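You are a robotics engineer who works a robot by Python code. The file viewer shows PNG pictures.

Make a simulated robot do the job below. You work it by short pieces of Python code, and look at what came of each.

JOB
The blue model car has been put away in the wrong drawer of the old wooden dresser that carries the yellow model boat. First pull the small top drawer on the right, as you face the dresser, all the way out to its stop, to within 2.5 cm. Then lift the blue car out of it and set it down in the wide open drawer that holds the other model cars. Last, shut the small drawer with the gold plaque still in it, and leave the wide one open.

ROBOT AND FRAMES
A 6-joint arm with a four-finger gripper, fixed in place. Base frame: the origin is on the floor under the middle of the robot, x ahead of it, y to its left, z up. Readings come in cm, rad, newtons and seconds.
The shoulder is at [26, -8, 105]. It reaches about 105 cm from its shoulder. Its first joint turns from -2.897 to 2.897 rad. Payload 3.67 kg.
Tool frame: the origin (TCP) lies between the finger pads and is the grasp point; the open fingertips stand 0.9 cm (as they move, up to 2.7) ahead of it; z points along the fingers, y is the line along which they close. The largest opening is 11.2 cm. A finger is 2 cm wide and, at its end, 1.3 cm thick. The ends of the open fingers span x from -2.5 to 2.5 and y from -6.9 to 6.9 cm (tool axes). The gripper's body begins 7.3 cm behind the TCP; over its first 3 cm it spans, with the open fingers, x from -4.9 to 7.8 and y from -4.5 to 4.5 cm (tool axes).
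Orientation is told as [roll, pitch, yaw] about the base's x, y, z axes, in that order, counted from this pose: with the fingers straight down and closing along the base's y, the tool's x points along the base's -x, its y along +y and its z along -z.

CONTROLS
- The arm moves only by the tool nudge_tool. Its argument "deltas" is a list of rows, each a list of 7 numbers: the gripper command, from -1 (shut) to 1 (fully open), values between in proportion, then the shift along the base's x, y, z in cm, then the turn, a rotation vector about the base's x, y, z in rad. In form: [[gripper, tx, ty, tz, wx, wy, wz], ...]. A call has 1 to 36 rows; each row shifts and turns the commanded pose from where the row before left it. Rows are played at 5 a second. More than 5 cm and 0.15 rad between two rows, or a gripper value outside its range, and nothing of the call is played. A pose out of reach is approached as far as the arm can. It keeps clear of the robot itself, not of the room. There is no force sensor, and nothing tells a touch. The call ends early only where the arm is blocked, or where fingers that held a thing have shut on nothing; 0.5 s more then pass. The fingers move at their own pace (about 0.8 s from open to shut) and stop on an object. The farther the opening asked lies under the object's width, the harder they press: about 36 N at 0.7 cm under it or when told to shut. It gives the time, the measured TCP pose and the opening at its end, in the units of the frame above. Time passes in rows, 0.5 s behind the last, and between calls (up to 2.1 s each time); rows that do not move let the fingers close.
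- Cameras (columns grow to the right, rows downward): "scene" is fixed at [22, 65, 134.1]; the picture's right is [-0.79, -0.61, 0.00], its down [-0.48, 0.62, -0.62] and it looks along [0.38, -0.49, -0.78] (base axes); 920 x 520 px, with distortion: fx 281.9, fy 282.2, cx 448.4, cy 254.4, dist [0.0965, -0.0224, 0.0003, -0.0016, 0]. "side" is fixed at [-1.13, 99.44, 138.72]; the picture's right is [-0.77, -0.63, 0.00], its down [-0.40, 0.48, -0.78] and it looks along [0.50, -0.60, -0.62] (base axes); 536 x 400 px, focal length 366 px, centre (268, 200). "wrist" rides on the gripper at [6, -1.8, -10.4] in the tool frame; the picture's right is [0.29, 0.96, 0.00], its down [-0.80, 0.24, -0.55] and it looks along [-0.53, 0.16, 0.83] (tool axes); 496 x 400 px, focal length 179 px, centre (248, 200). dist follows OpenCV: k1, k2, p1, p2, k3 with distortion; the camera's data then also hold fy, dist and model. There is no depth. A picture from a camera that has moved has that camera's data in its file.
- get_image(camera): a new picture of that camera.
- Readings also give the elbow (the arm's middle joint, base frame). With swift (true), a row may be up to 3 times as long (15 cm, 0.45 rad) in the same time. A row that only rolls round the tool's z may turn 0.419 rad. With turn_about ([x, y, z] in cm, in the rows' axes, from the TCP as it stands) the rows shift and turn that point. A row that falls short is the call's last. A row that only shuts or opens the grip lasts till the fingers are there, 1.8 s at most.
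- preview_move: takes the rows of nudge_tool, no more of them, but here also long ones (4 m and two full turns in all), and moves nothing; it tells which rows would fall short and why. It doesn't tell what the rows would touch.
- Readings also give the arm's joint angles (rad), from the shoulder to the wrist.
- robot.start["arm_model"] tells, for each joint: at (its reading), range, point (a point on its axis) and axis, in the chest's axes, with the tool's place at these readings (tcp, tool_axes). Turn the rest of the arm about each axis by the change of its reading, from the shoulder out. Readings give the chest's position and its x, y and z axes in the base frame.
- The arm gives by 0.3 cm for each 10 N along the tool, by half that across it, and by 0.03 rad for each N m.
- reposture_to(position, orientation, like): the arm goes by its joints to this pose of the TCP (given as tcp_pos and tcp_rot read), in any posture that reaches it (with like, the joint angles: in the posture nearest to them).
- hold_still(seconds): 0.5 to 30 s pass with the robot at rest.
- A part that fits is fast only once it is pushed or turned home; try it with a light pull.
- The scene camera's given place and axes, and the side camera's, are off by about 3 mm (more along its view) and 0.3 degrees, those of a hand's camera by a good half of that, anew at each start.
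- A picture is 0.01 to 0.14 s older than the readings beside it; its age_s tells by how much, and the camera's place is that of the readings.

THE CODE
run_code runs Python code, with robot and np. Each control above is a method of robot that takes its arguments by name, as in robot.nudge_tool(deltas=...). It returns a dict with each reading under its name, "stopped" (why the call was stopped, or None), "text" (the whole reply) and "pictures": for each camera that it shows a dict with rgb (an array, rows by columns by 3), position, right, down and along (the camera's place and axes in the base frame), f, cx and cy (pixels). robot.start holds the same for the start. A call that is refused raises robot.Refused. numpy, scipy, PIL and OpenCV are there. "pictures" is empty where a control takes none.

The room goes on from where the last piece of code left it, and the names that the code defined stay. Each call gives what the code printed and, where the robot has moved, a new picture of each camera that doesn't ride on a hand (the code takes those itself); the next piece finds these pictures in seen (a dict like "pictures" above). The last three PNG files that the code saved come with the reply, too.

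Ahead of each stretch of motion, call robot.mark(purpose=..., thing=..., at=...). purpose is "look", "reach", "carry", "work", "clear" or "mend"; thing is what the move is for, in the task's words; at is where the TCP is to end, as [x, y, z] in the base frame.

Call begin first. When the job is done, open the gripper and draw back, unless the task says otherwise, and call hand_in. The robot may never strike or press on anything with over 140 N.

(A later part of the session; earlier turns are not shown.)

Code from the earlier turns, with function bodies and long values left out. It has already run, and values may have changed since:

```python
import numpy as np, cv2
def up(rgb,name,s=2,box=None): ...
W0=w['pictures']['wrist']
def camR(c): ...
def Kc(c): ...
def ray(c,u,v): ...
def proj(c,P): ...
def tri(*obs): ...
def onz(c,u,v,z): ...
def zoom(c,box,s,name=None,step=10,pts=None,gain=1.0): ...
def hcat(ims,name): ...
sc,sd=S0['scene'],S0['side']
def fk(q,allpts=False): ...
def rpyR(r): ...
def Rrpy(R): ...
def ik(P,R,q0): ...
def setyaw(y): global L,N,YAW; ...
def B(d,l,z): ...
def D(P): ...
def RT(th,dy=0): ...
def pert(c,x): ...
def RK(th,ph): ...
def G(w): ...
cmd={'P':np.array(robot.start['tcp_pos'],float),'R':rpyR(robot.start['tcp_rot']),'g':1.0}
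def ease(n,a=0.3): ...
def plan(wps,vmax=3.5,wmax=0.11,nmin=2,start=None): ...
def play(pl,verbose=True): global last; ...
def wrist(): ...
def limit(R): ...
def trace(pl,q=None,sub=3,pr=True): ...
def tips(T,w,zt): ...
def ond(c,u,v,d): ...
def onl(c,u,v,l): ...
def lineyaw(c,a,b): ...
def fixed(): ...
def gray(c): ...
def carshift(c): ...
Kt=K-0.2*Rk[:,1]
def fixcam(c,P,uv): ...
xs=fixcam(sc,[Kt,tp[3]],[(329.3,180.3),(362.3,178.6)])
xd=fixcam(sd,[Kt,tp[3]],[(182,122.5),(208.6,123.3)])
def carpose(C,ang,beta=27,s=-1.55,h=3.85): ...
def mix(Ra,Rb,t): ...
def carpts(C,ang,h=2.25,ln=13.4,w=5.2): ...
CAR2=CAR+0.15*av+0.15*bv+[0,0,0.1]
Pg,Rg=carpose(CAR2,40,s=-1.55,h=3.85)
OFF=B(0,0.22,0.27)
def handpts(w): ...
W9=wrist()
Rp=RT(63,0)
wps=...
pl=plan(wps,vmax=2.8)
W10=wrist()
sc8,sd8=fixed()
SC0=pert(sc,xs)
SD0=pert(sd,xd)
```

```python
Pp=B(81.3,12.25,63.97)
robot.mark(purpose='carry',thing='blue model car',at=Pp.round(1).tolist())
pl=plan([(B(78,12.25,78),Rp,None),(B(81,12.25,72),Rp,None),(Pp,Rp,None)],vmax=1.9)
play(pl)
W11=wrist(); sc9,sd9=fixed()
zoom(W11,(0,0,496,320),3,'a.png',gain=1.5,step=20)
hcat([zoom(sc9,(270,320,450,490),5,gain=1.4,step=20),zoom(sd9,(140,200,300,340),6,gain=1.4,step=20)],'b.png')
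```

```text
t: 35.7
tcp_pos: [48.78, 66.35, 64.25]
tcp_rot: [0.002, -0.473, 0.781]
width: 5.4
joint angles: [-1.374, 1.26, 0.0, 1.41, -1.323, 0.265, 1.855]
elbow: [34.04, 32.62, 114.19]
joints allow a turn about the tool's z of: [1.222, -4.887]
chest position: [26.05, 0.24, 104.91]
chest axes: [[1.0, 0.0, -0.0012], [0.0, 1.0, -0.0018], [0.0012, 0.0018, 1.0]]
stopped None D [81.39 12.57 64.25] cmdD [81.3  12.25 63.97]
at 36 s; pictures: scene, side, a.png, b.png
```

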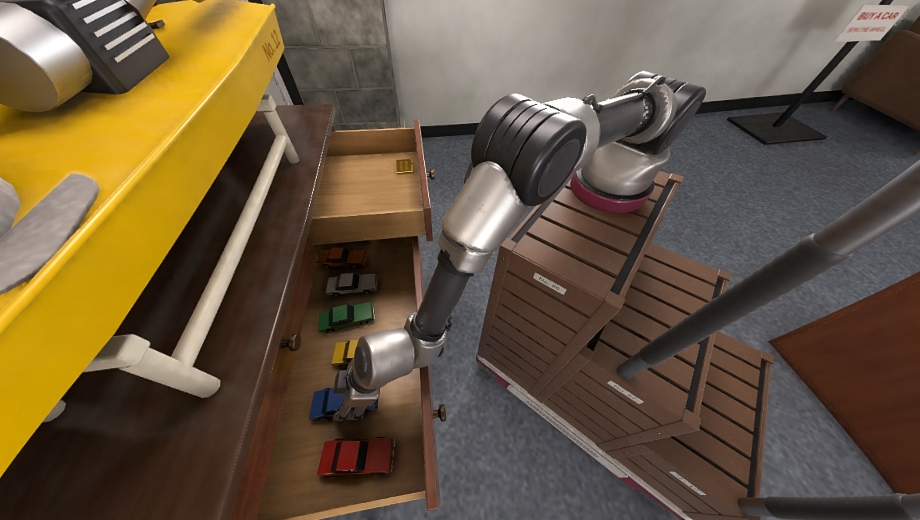

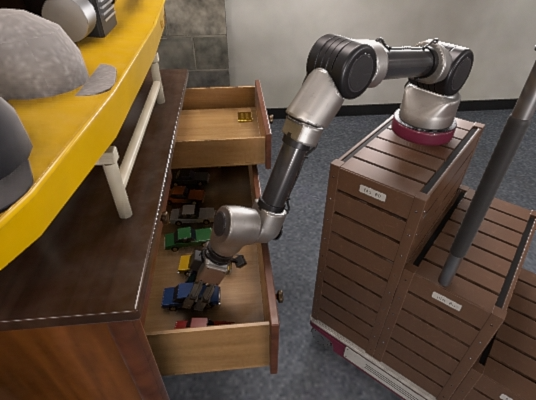

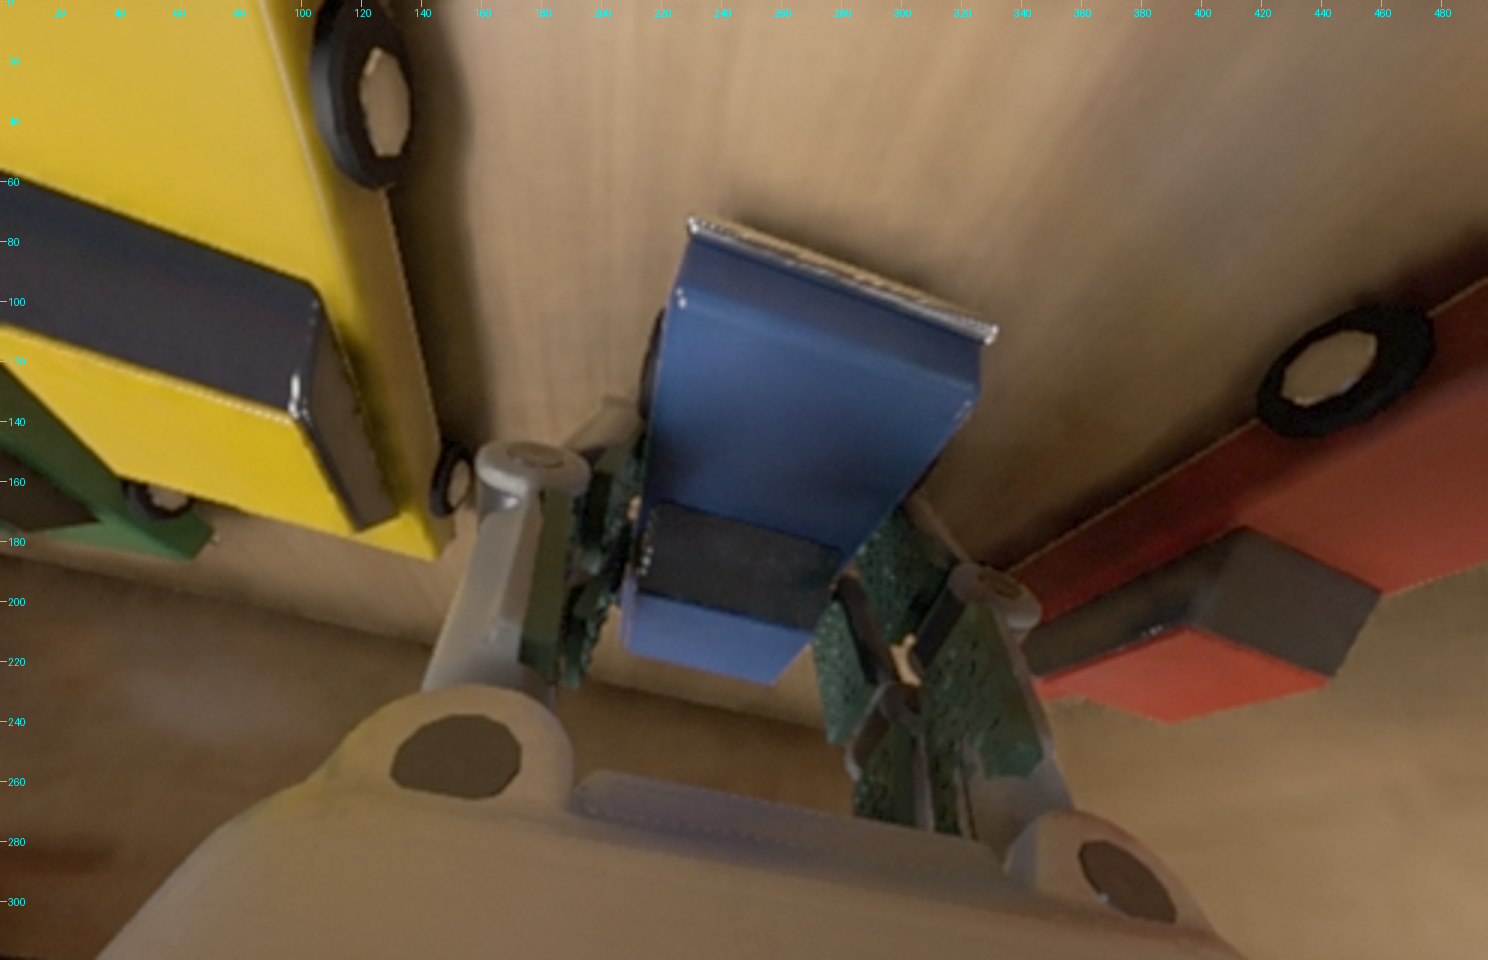

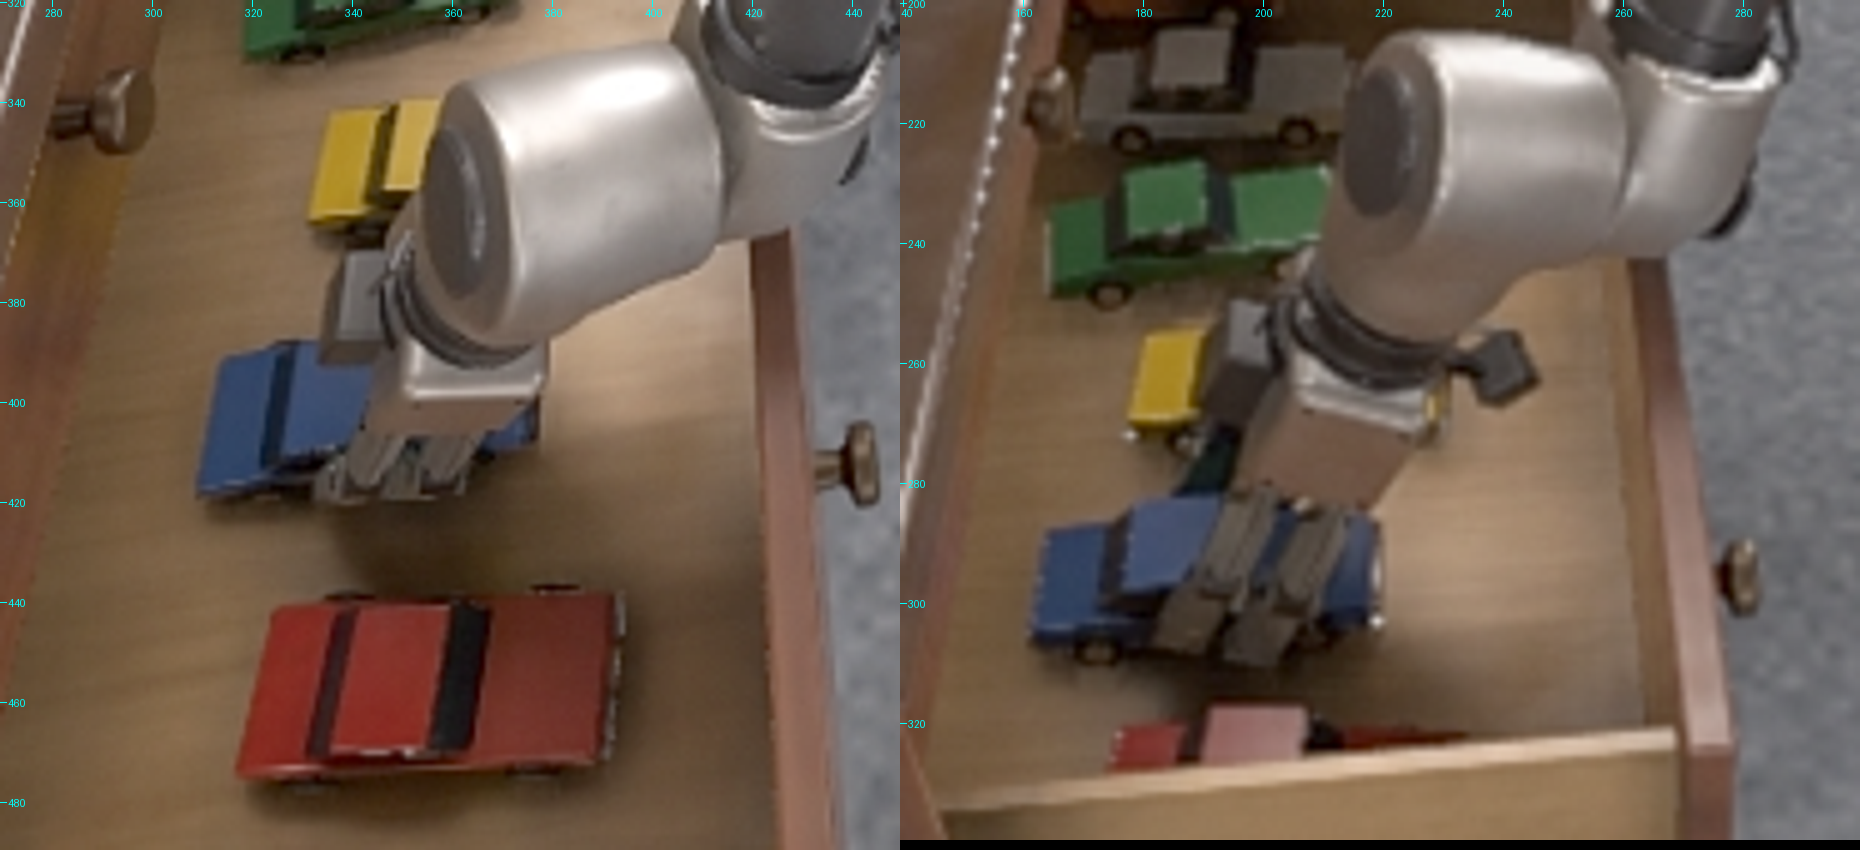

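```python
for a,b in (((201,72),(100,141)),((199,97),(119,177)),((202,112),(144,186))):
    P,e=tri((W10,*a),(W11,*b));print(D(P),e)
Kd=D(Kt);print(Kd)
def pushpose(R,dknobfront):
    C=B(dknobfront,Kd[1],Kd[2])
    return C-R@np.array([-2.5,0,2.6])-OFF
st=dict(cmd);st['g']=G(7.3)
def topush(R):
    P0=pushpose(R,85.65-28.85-2.0); d0,l0,z0=D(P0)
    return [(B(80.3,12.25,72),Rp,None),(B(76,10,82),mix(Rp,R,.03),G(6)),(B(68,-3,94),mix(Rp,R,.25),G(3)),(B(60,-22,97),mix(Rp,R,.65),-1.),(B(d0+.3,l0+1.5,93),R,None),(P0,R,None)]
for th,ph in ((45,30),(50,30),(50,40),(55,30),(55,40),(45,45)):
    R=RK(th,ph)
    pl=plan(topush(R),start=st,vmax=3.5)
    Q=trace(pl,last['joint angles'],pr=False)
    pl2=plan([(pushpose(R,86),R,None)],start=pl[1],vmax=2)
    Q2=trace(pl2,Q[-1],pr=False)
    X=pushpose(R,86)+OFF+handpts(0)@R.T; d=X@N; z=X[:,2]
    print(th,ph,len(pl[0]),'j4max',Q[:,3].max().round(2),'j6min',Q[:,5].min().round(2),Q2[:,5].min().round(2),'rate',np.abs(np.diff(Q,axis=0)).max(0).round(2),Q[-1].round(2),Q2[-1].round(2),'clear',np.hypot(np.maximum(85.05-d,0),np.maximum(np.maximum(90-z,z-92.6),0)).min().round(2))
```

```text
[79.25  4.44 64.8 ] [0.13, 0.13]
[82.83  4.17 64.68] [0.0, 0.0]
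[86.46  4.32 63.08] [0.05, 0.05]
[ 86.28 -39.6   83.97]
45 30 33 j4max 2.37 j6min -0.03 0.66 rate [0.18 0.09 0.   0.1  2.33 0.14 2.5 ] [ 0.08  0.67  0.    2.32 -4.6   0.88  4.03] [-0.36  0.89  0.    1.53 -4.76  0.66  4.81] clear 3.19
50 30 33 j4max 2.33 j6min -0.02 0.67 rate [0.19 0.09 0.   0.09 3.06 0.13 2.88] [ 0.04  0.63  0.    2.28  1.56  0.82 -2.09] [-0.38  0.89  0.    1.47  1.33  0.67 -1.27] clear 2.82
50 40 33 j4max 2.67 j6min -0.95 -0.95 rate [0.19 0.09 0.   0.16 2.86 0.15 2.67] [ 0.06  0.65  0.    2.58 -1.44 -0.95  0.81] [-0.33  0.91  0.    1.81 -1.45 -0.82  1.44] clear 2.87
55 30 32 j4max 2.29 j6min -0.04 0.7 rate [0.18 0.09 0.   0.09 2.27 0.1  2.1 ] [-0.01  0.6   0.    2.23  1.43  0.78 -1.91] [-0.4   0.9   0.    1.42  1.15  0.71 -1.09] clear 2.42
55 40 33 j4max 2.26 j6min -0.04 0.87 rate [0.18 0.09 0.   0.09 2.16 0.11 1.98] [ 0.03  0.67  0.    2.17  1.35  0.93 -1.79] [-0.35  0.95  0.    1.36  1.22  0.87 -1.07] clear 2.5
45 45 33 j4max 2.34 j6min -0.02 0.88 rate [0.19 0.09 0.   0.1  2.4  0.15 2.57] [ 0.11  0.75  0.    2.22 -4.75  1.05  4.29] [-0.31  0.97  0.    1.46 -4.75  0.88  4.96] clear 3.27
at 36 s; pictures: none, as the robot has not moved
```

```python
Rs=RK(55,28)
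P0=pushpose(Rs,85.65-28.85-2.0); d0,l0,z0=D(P0); print(d0,l0,z0)
wps=[(B(80.3,12.25,72),Rp,None),(B(76,9.5,83),RK(67,1),G(6.5)),(B(68,-4,94.5),RK(71,8),G(3.5)),(B(58.5,-21,96.5),RK(66,18),-1.),(B(d0+.3,l0+4,92.5),RK(57,26),None),(P0,Rs,None)]
pl=plan(wps,start=st,vmax=3.4)
Q=trace(pl,last['joint angles'])
def boxdist(X,lo,hi):
    Y=np.c_[X@N,X@L,X[:,2]]; return np.linalg.norm(np.maximum(np.maximum(np.array(lo)-Y,Y-np.array(hi)),0),axis=1).min()
camp=np.array([[x,y,z] for x in(5,9) for y in(-4.2,.5) for z in(-9,-13)])
for i,(P,R) in enumerate(zip(pl[2][1:],pl[3].as_matrix()[1:])):
    w=(pl[0][max(i-3,0),0]+1)*5.6
    X=P+OFF+np.vstack([handpts(w),camp])@R.T
    print(i+1,[round(boxdist(X,*b),1) for b in (((59.5,-60,78),(89,-18.5,89.9)),((56.8,-41.1,82.5),(60,-38.1,85.5)),((63,-60,59),(65.1,32,77.4)),((85,-65,82),(130,37,92.6)))],end='; ')
print(robot.preview_move(deltas=pl[0].tolist()+[[-1,*(31.5*N),0,0,0]])['text'])
```

```text
51.26 -40.15 84.31
1 [81.29 12.25 64.24] [-1.37  1.26  0.    1.41 -1.31  0.26  1.83] 0.0
2 [81.25 12.25 65.04] [-1.37  1.25  0.    1.42 -1.29  0.27  1.82] 0.0
3 [81.15 12.25 66.33] [-1.38  1.22  0.    1.44 -1.26  0.27  1.79] 0.0
4 [80.95 12.25 68.08] [-1.38  1.18  0.    1.46 -1.22  0.28  1.75] 0.0
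5 [80.62 12.25 70.22] [-1.39  1.14  0.    1.49 -1.17  0.28  1.71] 0.0
6 [80.17 12.24 72.65] [-1.4   1.09  0.    1.52 -1.09  0.3   1.63] 0.0
7 [79.38 11.93 75.4 ] [-1.41  1.03  0.    1.55 -0.95  0.31  1.51] 0.0
8 [78.24 11.23 78.34] [-1.42  0.96  0.    1.59 -0.83  0.33  1.4 ] 0.0
9 [76.91 10.26 81.2 ] [-1.42  0.89  0.    1.64 -0.73  0.35  1.3 ] 0.0
10 [75.62  9.14 83.74] [-1.42  0.82  0.    1.69 -0.64  0.36  1.21] 0.0
11 [74.33  7.52 86.22] [-1.4   0.75  0.    1.74 -0.56  0.36  1.12] 0.0
12 [73.02  5.38 88.65] [-1.38  0.67  0.    1.8  -0.46  0.36  1.02] 0.0
13 [71.66  2.88 90.88] [-1.36  0.6   0.    1.86 -0.36  0.36  0.91] 0.0
14 [70.27  0.2  92.73] [-1.32  0.53  0.    1.91 -0.25  0.37  0.78] 0.0
15 [68.83 -2.51 94.05] [-1.28  0.47  0.    1.95 -0.15  0.37  0.65] 0.0
16 [67.36 -5.11 94.74] [-1.24  0.41  0.    2.01 -0.06  0.35  0.54] 0.0
17 [65.77 -7.84 95.27] [-1.2   0.36  0.    2.07  0.05  0.32  0.4 ] 0.0
18 [ 64.12 -10.7   95.72] [-1.14  0.31  0.    2.12  0.2   0.3   0.22] 0.0
19 [ 62.45 -13.65  96.09] [-1.06  0.26  0.    2.16  0.38  0.3  -0.01] 0.0
20 [ 60.8  -16.63  96.35] [-0.97  0.23  0.    2.19  0.56  0.32 -0.25] 0.0
21 [ 59.22 -19.59  96.48] [-0.87  0.2   0.    2.22  0.73  0.36 -0.49] 0.0
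22 [ 57.7  -22.55  96.45] [-0.75  0.18  0.    2.25  0.88  0.41 -0.72] 0.0
23 [ 56.01 -25.75  96.08] [-0.62  0.17  0.    2.28  1.02  0.46 -0.96] 0.0
24 [ 54.32 -29.01  95.4 ] [-0.48  0.18  0.    2.3   1.13  0.53 -1.17] 0.0
25 [ 52.89 -32.02  94.49] [-0.34  0.21  0.    2.32  1.2   0.6  -1.35] 0.0
26 [ 51.92 -34.52  93.45] [-0.23  0.26  0.    2.32  1.25  0.66 -1.49] 0.0
27 [ 51.54 -36.34  92.36] [-0.16  0.31  0.    2.31  1.29  0.7  -1.6 ] 0.0
28 [ 51.41 -37.68  90.74] [-0.11  0.37  0.    2.29  1.32  0.72 -1.68] 0.0
29 [ 51.33 -38.68  88.76] [-0.07  0.44  0.    2.28  1.36  0.73 -1.76] 0.0
30 [ 51.28 -39.38  86.92] [-0.05  0.5   0.    2.27  1.4   0.74 -1.84] 0.0
31 [ 51.27 -39.83  85.49] [-0.03  0.55  0.    2.26  1.43  0.74 -1.9 ] 0.0
32 [ 51.26 -40.07  84.61] [-0.02  0.57  0.    2.25  1.44  0.75 -1.93] 0.0
33 [ 51.26 -40.15  84.31] [-0.02  0.58  0.    2.25  1.45  0.75 -1.94] 0.0
1 [np.float64(26.5), np.float64(47.9), np.float64(2.3), np.float64(6.3)]; 2 [np.float64(26.5), np.float64(47.8), np.float64(2.2), np.float64(6.1)]; 3 [np.float64(26.5), np.float64(47.6), np.float64(2.1), np.float64(5.9)]; 4 [np.float64(26.1), np.float64(47.4), np.float64(1.9), np.float64(4.9)]; 5 [np.float64(25.7), np.float64(47.1), np.float64(1.7), np.float64(4.2)]; 6 [np.float64(25.4), np.float64(46.8), np.float64(3.0), np.float64(4.1)]; 7 [np.float64(25.0), np.float64(46.3), np.float64(3.3), np.float64(4.7)]; 8 [np.float64(24.3), np.float64(45.5), np.float64(5.7), np.float64(5.0)]; 9 [np.float64(23.3), np.float64(44.6), np.float64(8.6), np.float64(5.1)]; 10 [np.float64(22.3), np.float64(43.4), np.float64(9.7), np.float64(6.2)]; 11 [np.float64(20.7), np.float64(41.9), np.float64(9.7), np.float64(7.5)]; 12 [np.float64(18.7), np.float64(39.8), np.float64(10.4), np.float64(8.8)]; 13 [np.float64(16.5),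 np.float64(37.5), np.float64(11.5), np.float64(10.2)]; 14 [np.float64(14.4), np.float64(35.2), np.float64(12.7), np.float64(11.6)]; 15 [np.float64(12.4), np.float64(32.9), np.float64(13.6), np.float64(13.0)]; 16 [np.float64(10.4), np.float64(30.7), np.float64(14.1), np.float64(14.5)]; 17 [np.float64(8.2), np.float64(28.3), np.float64(14.5), np.float64(16.1)]; 18 [np.float64(6.1), np.float64(25.9), np.float64(15.0), np.float64(17.8)]; 19 [np.float64(4.1), np.float64(23.6), np.float64(15.4), np.float64(19.5)]; 20 [np.float64(3.1), np.float64(21.2), np.float64(16.0), np.float64(21.1)]; 21 [np.float64(3.6), np.float64(19.0), np.float64(16.5), np.float64(22.7)]; 22 [np.float64(4.4), np.float64(16.7), np.float64(17.0), np.float64(24.2)]; 23 [np.float64(5.0), np.float64(14.2), np.float64(17.4), np.float64(25.8)]; 24 [np.float64(4.8), np.float64(11.9), np.float64(17.7), np.float64(27.4)]; 25 [np.float64(4.9), np.float64(9.7), np.float64(17.5), np.float64(28.8)]; 26 [np.float64(5.0), np.float64(7.8), np.float64(17.0), np.float64(29.7)]; 27 [np.float64(4.9), np.float64(6.4), np.float64(16.3), np.float64(30.1)]; 28 [np.float64(4.7), np.float64(4.9), np.float64(15.0), np.float64(30.2)]; 29 [np.float64(4.8), np.float64(3.3), np.float64(13.5), np.float64(30.3)]; 30 [np.float64(4.9), np.float64(2.3), np.float64(12.1), np.float64(30.4)]; 31 [np.float64(4.9), np.float64(2.2), np.float64(11.1), np.float64(30.4)]; 32 [np.float64(4.9), np.float64(2.2), np.float64(10.6), np.float64(30.4)]; 33 [np.float64(4.9), np.float64(2.2), np.float64(10.4), np.float64(30.4)]; every row is in reach
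at 36 s; pictures: scene, side
```

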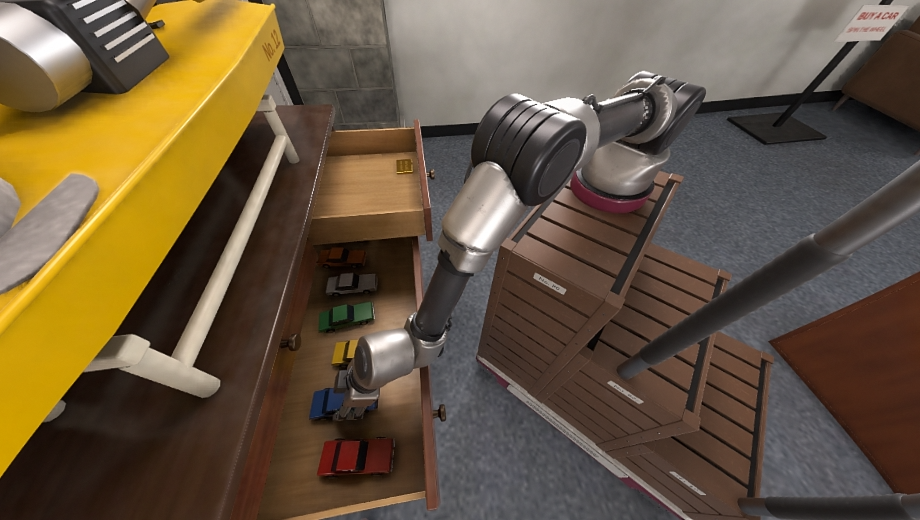

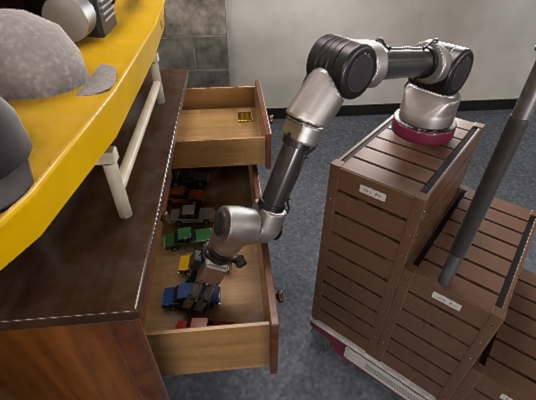

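```python
robot.mark(purpose='clear',thing='blue model car',at=cmd['P'].round(1).tolist())
play(([[G(7.3),0,0,0,0,0,0]],{'g':G(7.3)}),verbose=False)
print(D(last['tcp_pos']),last['width'],last['stopped'])
W12=wrist()
wps[0]=(B(80.9,12.25,72),Rp,None)
robot.mark(purpose='reach',thing='knob of the small top drawer on the right',at=P0.round(1).tolist())
play(plan(wps,vmax=3.4))
W13=wrist(); sc10,sd10=fixed()
zoom(W13,(100,60,400,300),4,'a.png',gain=1.5,step=20,pts=[B(56.8,Kd[1],Kd[2])])
hcat([zoom(sc10,(390,110,500,220),8,gain=1.4),zoom(sc10,(270,280,450,500),4,gain=1.4,step=20)],'b.png')
```

```text
[81.31 12.45 64.25] 7.24 None
t: 44.2
tcp_pos: [64.44, 7.93, 84.43]
tcp_rot: [0.573, -0.531, 0.467]
width: 0.01
joint angles: [-0.023, 0.572, 0.0, 2.257, 1.456, 0.744, -1.939]
elbow: [52.08, -7.45, 138.35]
joints allow a turn about the tool's z of: [4.887, -1.047]
chest position: [26.22, 0.04, 104.82]
chest axes: [[1.0, 0.0, -0.0016], [0.0, 1.0, 0.0002], [0.0016, -0.0002, 1.0]]
stopped None D [ 51.24 -39.87  84.43] cmdD [ 51.26 -40.15  84.31]
at 44 s; pictures: scene, side, a.png, b.png
```

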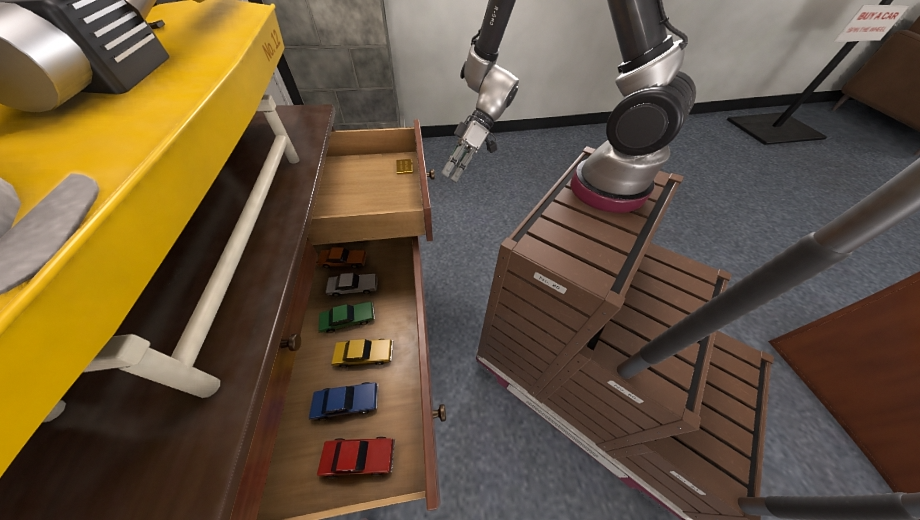

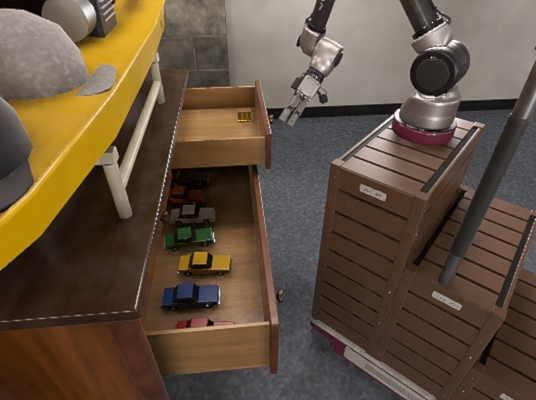

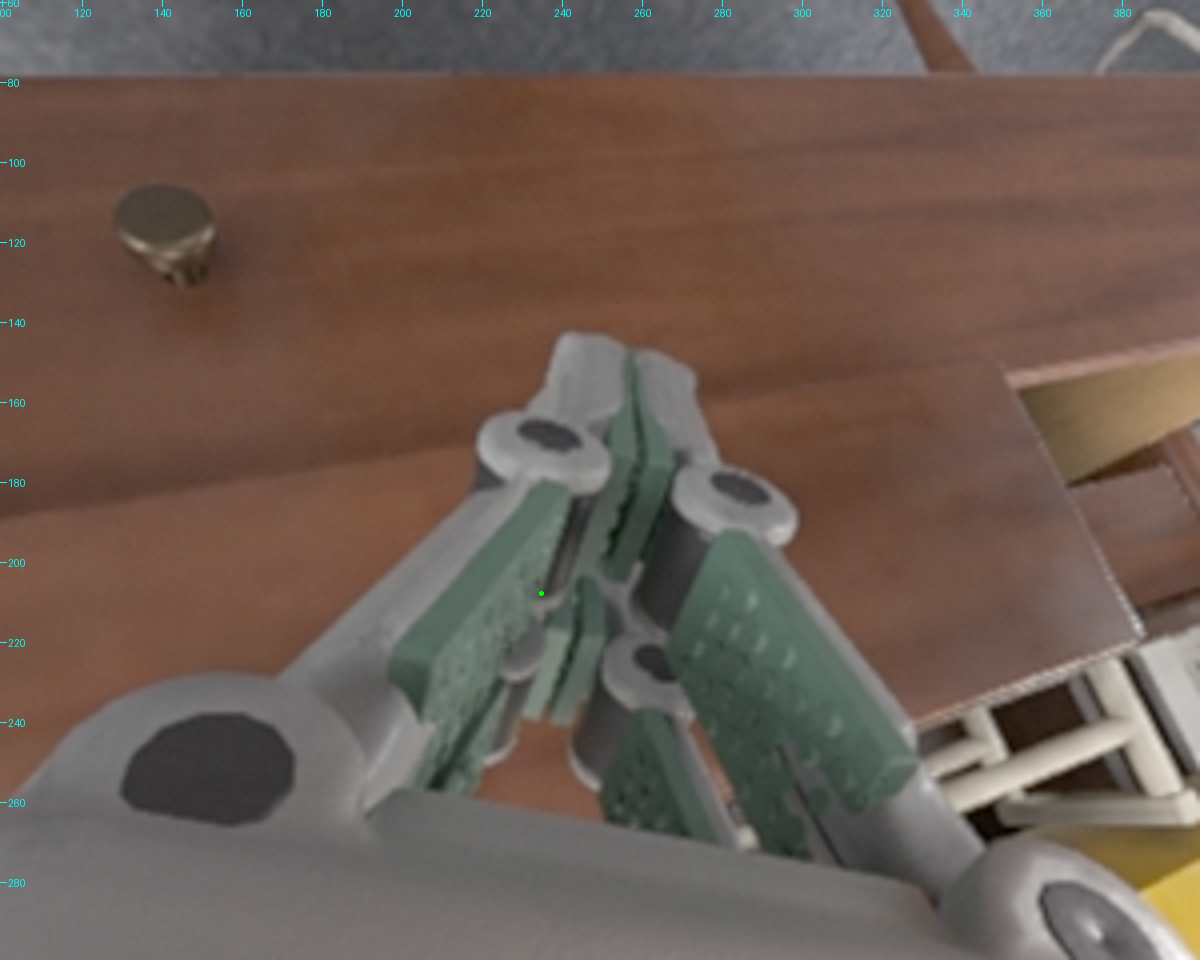

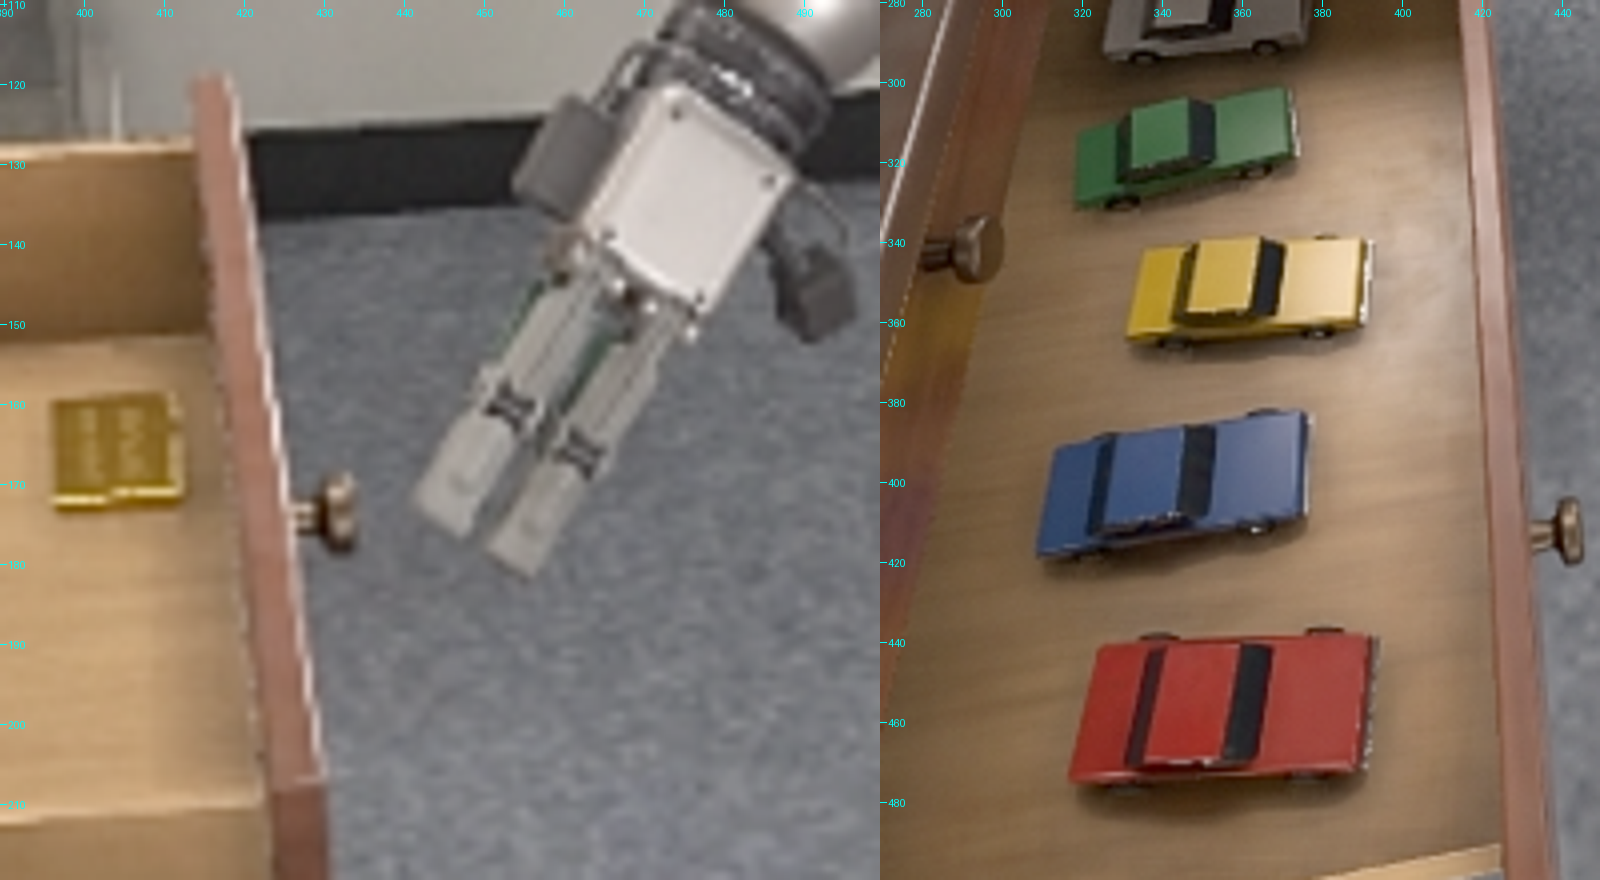

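```python
k1=onl(SC0,432.3,173.7,Kd[1]);k0=onl(SC0,329.3,180.3,Kd[1]);print(D(k1),D(k0),(k0-k1)@N)
gap=(onl(SC0,434.0,173.7,Kd[1])-onl(SC0,441.2,172,Kd[1]+.6))@N;print('gap',gap)
Pend=cmd['P']+(28.85+gap+0.35)*N
robot.mark(purpose='work',thing='small top drawer on the right: push it shut',at=Pend.round(1).tolist())
play(plan([(Pend,None,None)],vmax=1.45))
print('lag',(np.array(last['tcp_pos'])-cmd['P'])@N)
W14=wrist(); sc11,sd11=fixed()
hcat([zoom(sc,(295,120,365,270),7,gain=1.5),zoom(sc11,(295,120,365,270),7,gain=1.5)],'a.png')
zoom(W14,(0,0,496,320),3,'b.png',gain=1.7,step=20)
```

```text
[ 57.49 -39.6   84.05] [ 86.3  -39.6   84.03] 28.802371346287018
gap 2.063334190674906
t: 50.0
tcp_pos: [86.49, 29.83, 84.47]
tcp_rot: [0.572, -0.528, 0.475]
width: 0.01
joint angles: [-0.414, 0.876, 0.0, 1.445, 1.129, 0.675, -1.091]
elbow: [58.16, 5.98, 129.17]
joints allow a turn about the tool's z of: [4.014, -1.92]
chest position: [26.2, 0.06, 104.83]
chest axes: [[1.0, -0.0001, -0.0014], [0.0001, 1.0, 0.0], [0.0014, 0.0, 1.0]]
stopped None D [ 82.32 -39.92  84.47] cmdD [ 82.52 -40.15  84.31]
lag -0.20369382730016122
at 50 s; pictures: scene, side, a.png, b.png
```

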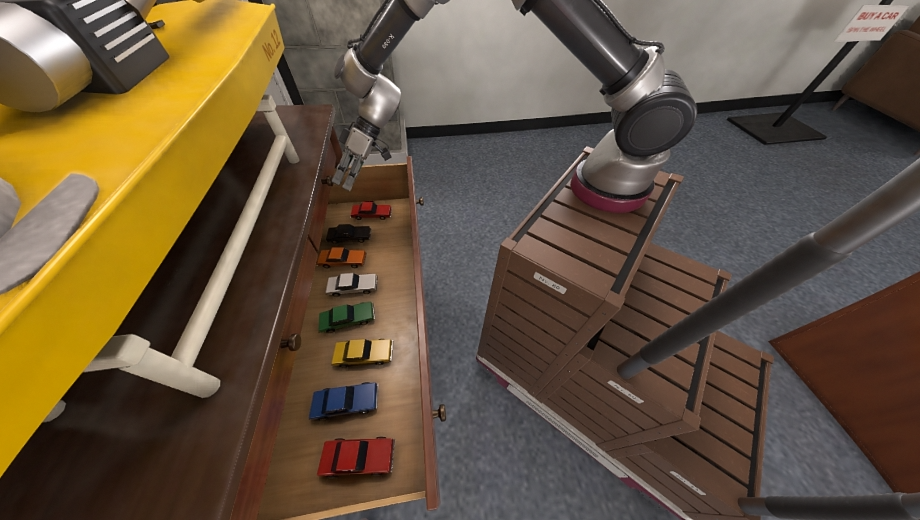

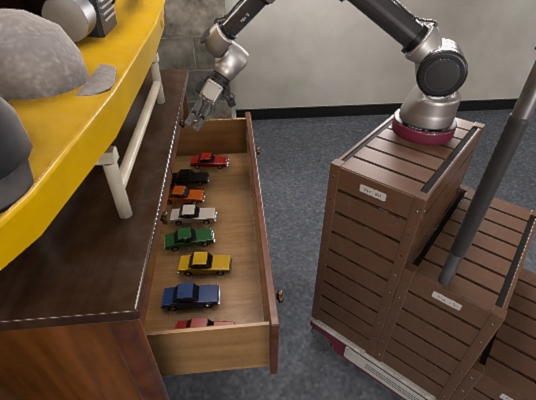

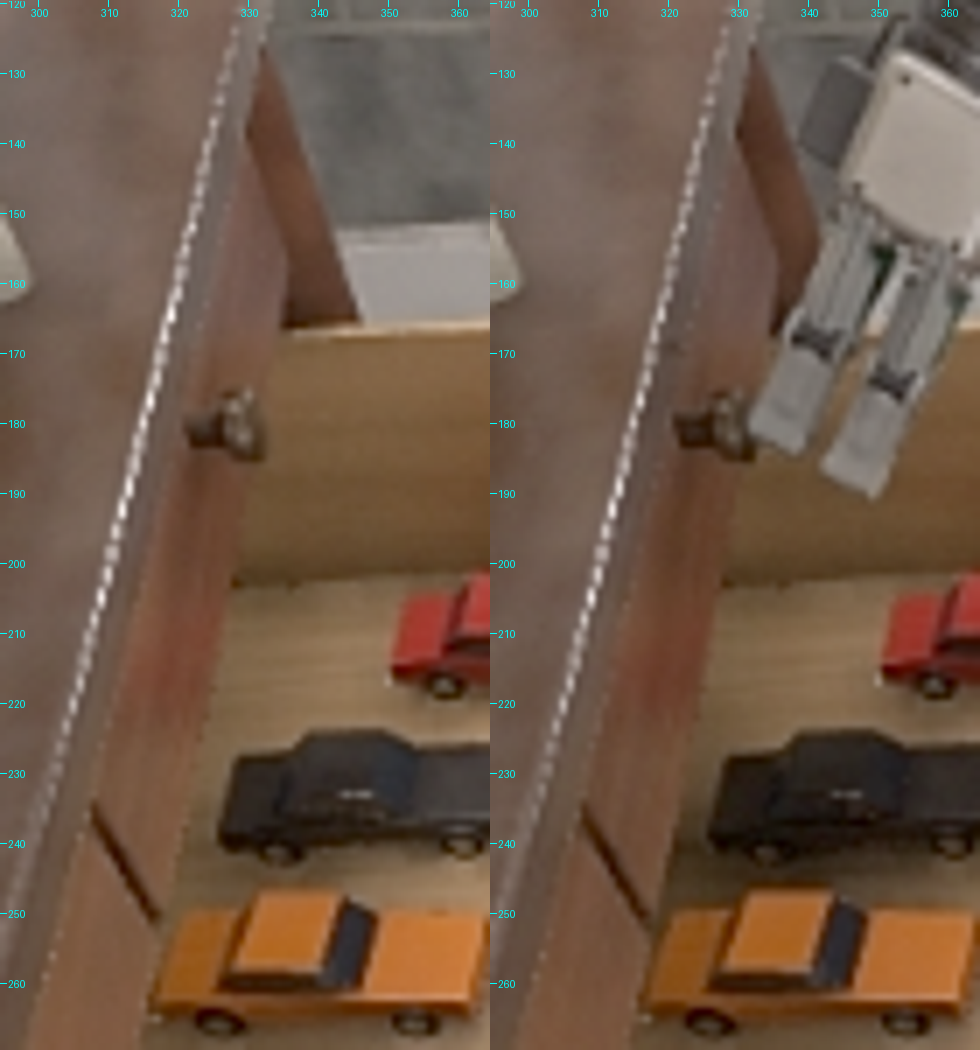

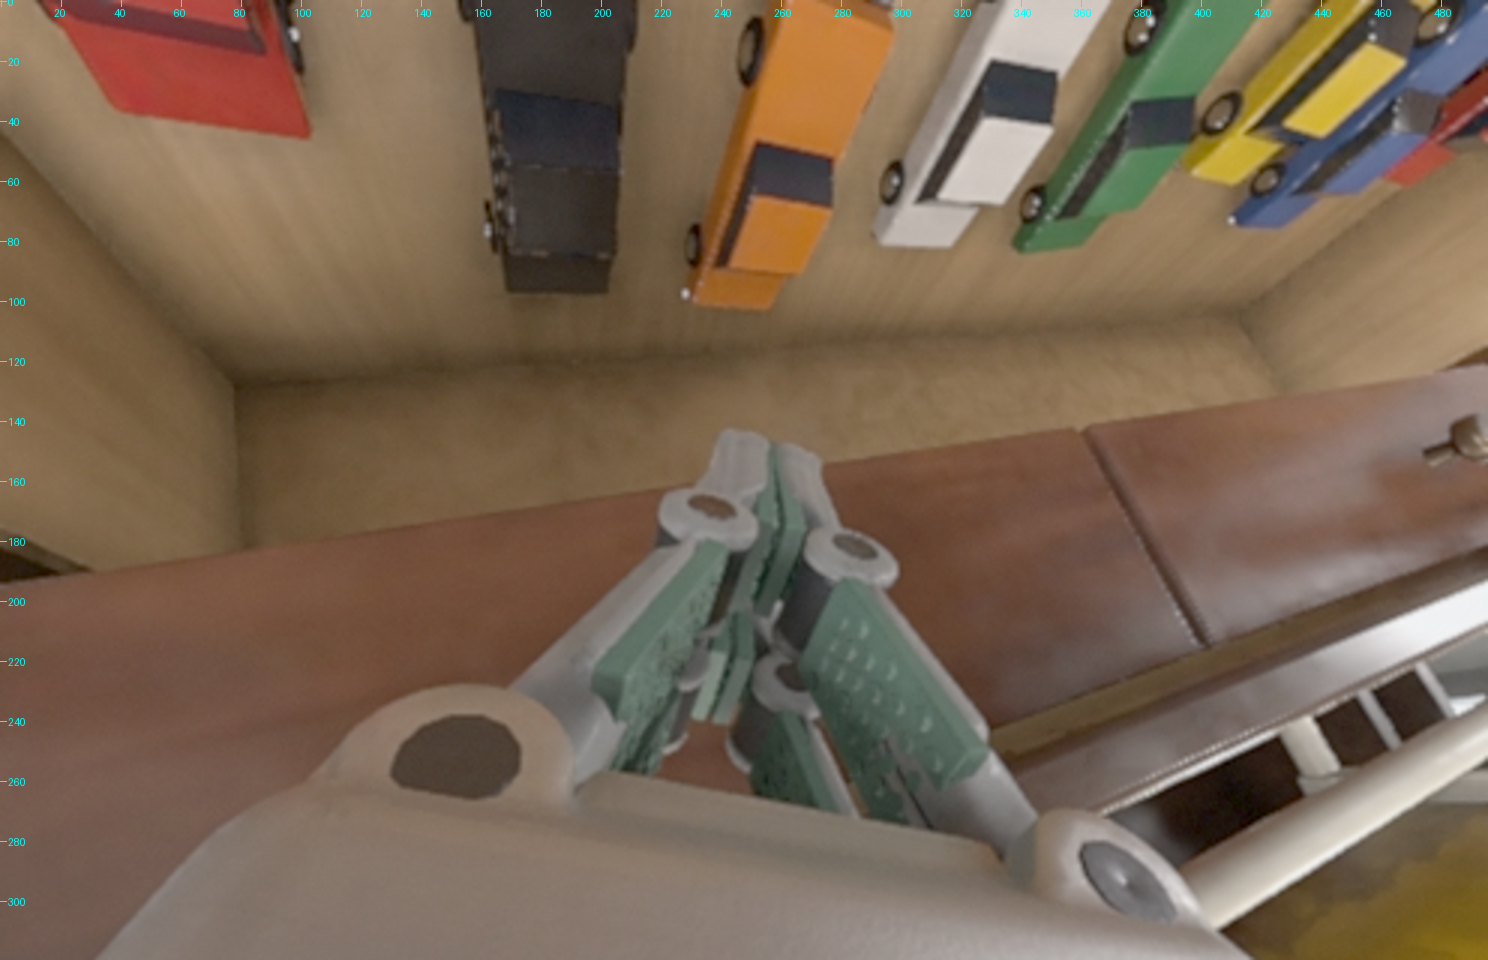

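```python
Pf=B(62,-40.5,99)
robot.mark(purpose='clear',thing='small top drawer on the right',at=Pf.round(1).tolist())
pl=plan([(B(77.5,-40.2,86.3),None,G(1.5)),(B(68,-40.4,93.5),None,1.0),(Pf,None,1.0)],vmax=2.8)
rows=pl[0].copy(); rows[rows[:,0]<G(1.3),0]=-1
play((rows,pl[1]))
sc12,sd12=fixed()
hcat([zoom(sc,(180,60,480,520),2,gain=1.3,step=40),zoom(sc12,(180,60,480,520),2,gain=1.3,step=40)],'a.png')
hcat([zoom(sc,(310,165,350,200),14,gain=1.5,step=5),zoom(sc12,(310,165,350,200),14,gain=1.5,step=5)],'b.png')
```

```text
t: 53.0
tcp_pos: [72.34, 15.24, 99.23]
tcp_rot: [0.579, -0.531, 0.467]
width: 11.21
joint angles: [-0.239, 0.333, 0.0, 1.997, 1.096, 0.785, -1.196]
elbow: [43.05, -3.67, 143.77]
joints allow a turn about the tool's z of: [4.189, -1.745]
chest position: [26.22, 0.05, 104.82]
chest axes: [[1.0, 0.0, -0.0015], [0.0, 1.0, 0.0001], [0.0015, -0.0001, 1.0]]
stopped None D [ 62.   -40.27  99.23] cmdD [ 62.  -40.5  99. ]
at 53 s; pictures: scene, side, a.png, b.png
```

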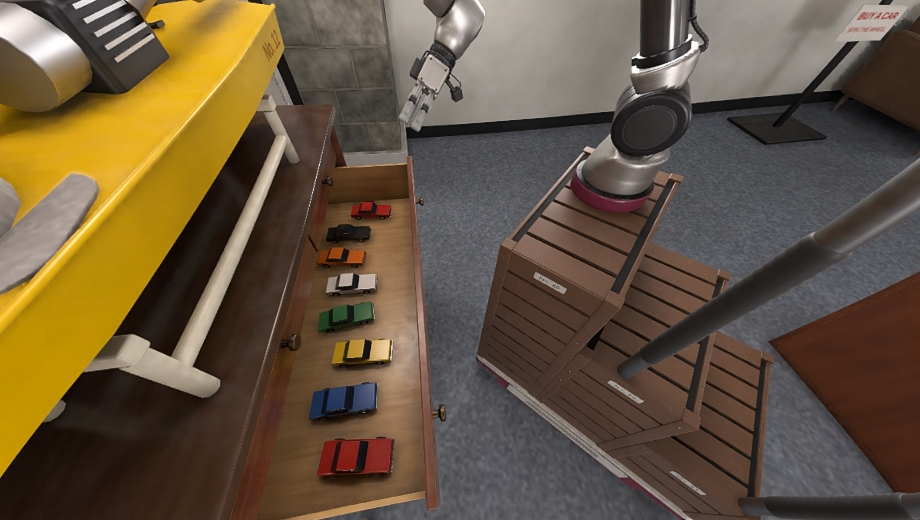

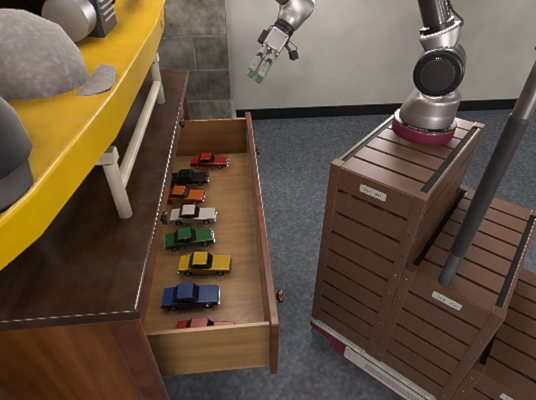

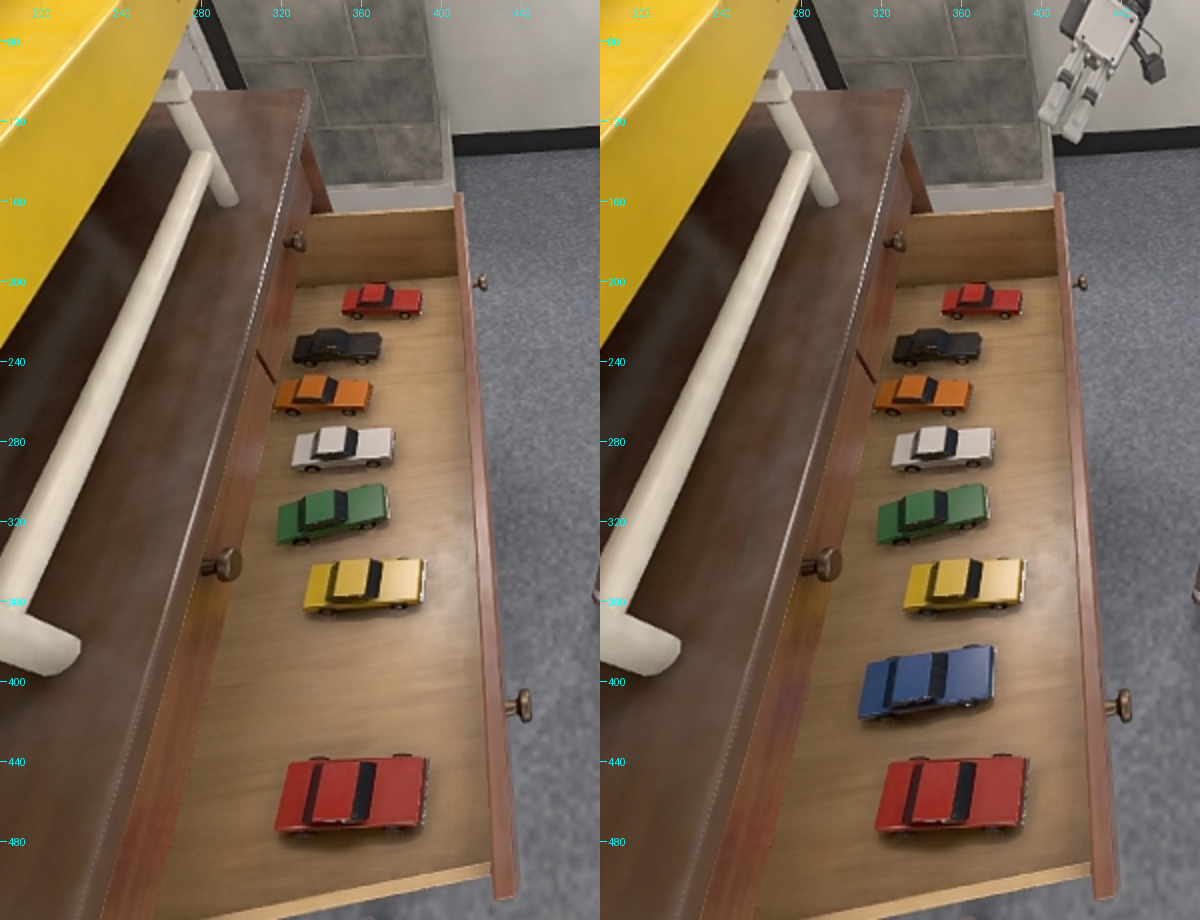

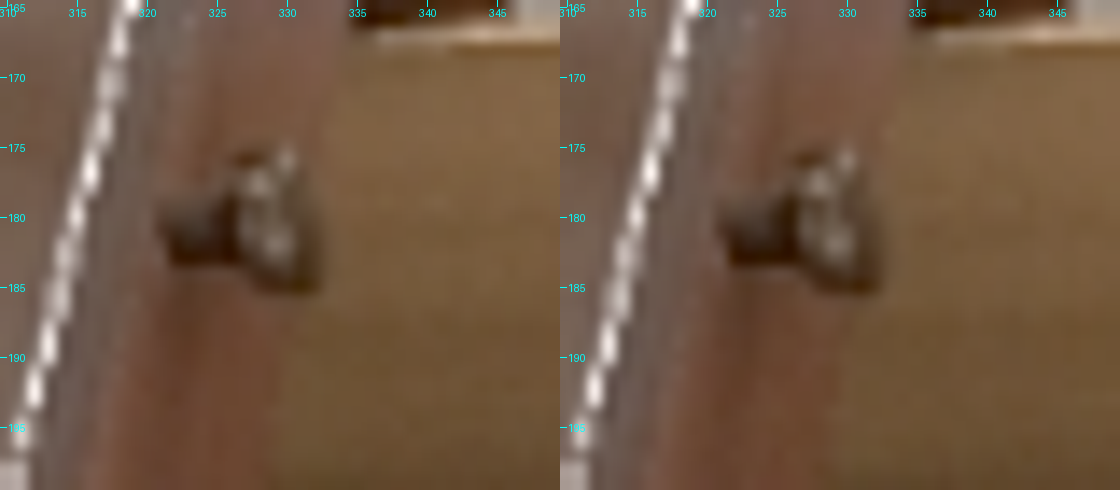

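Request:
hand_in()

```text
Handed in.
```

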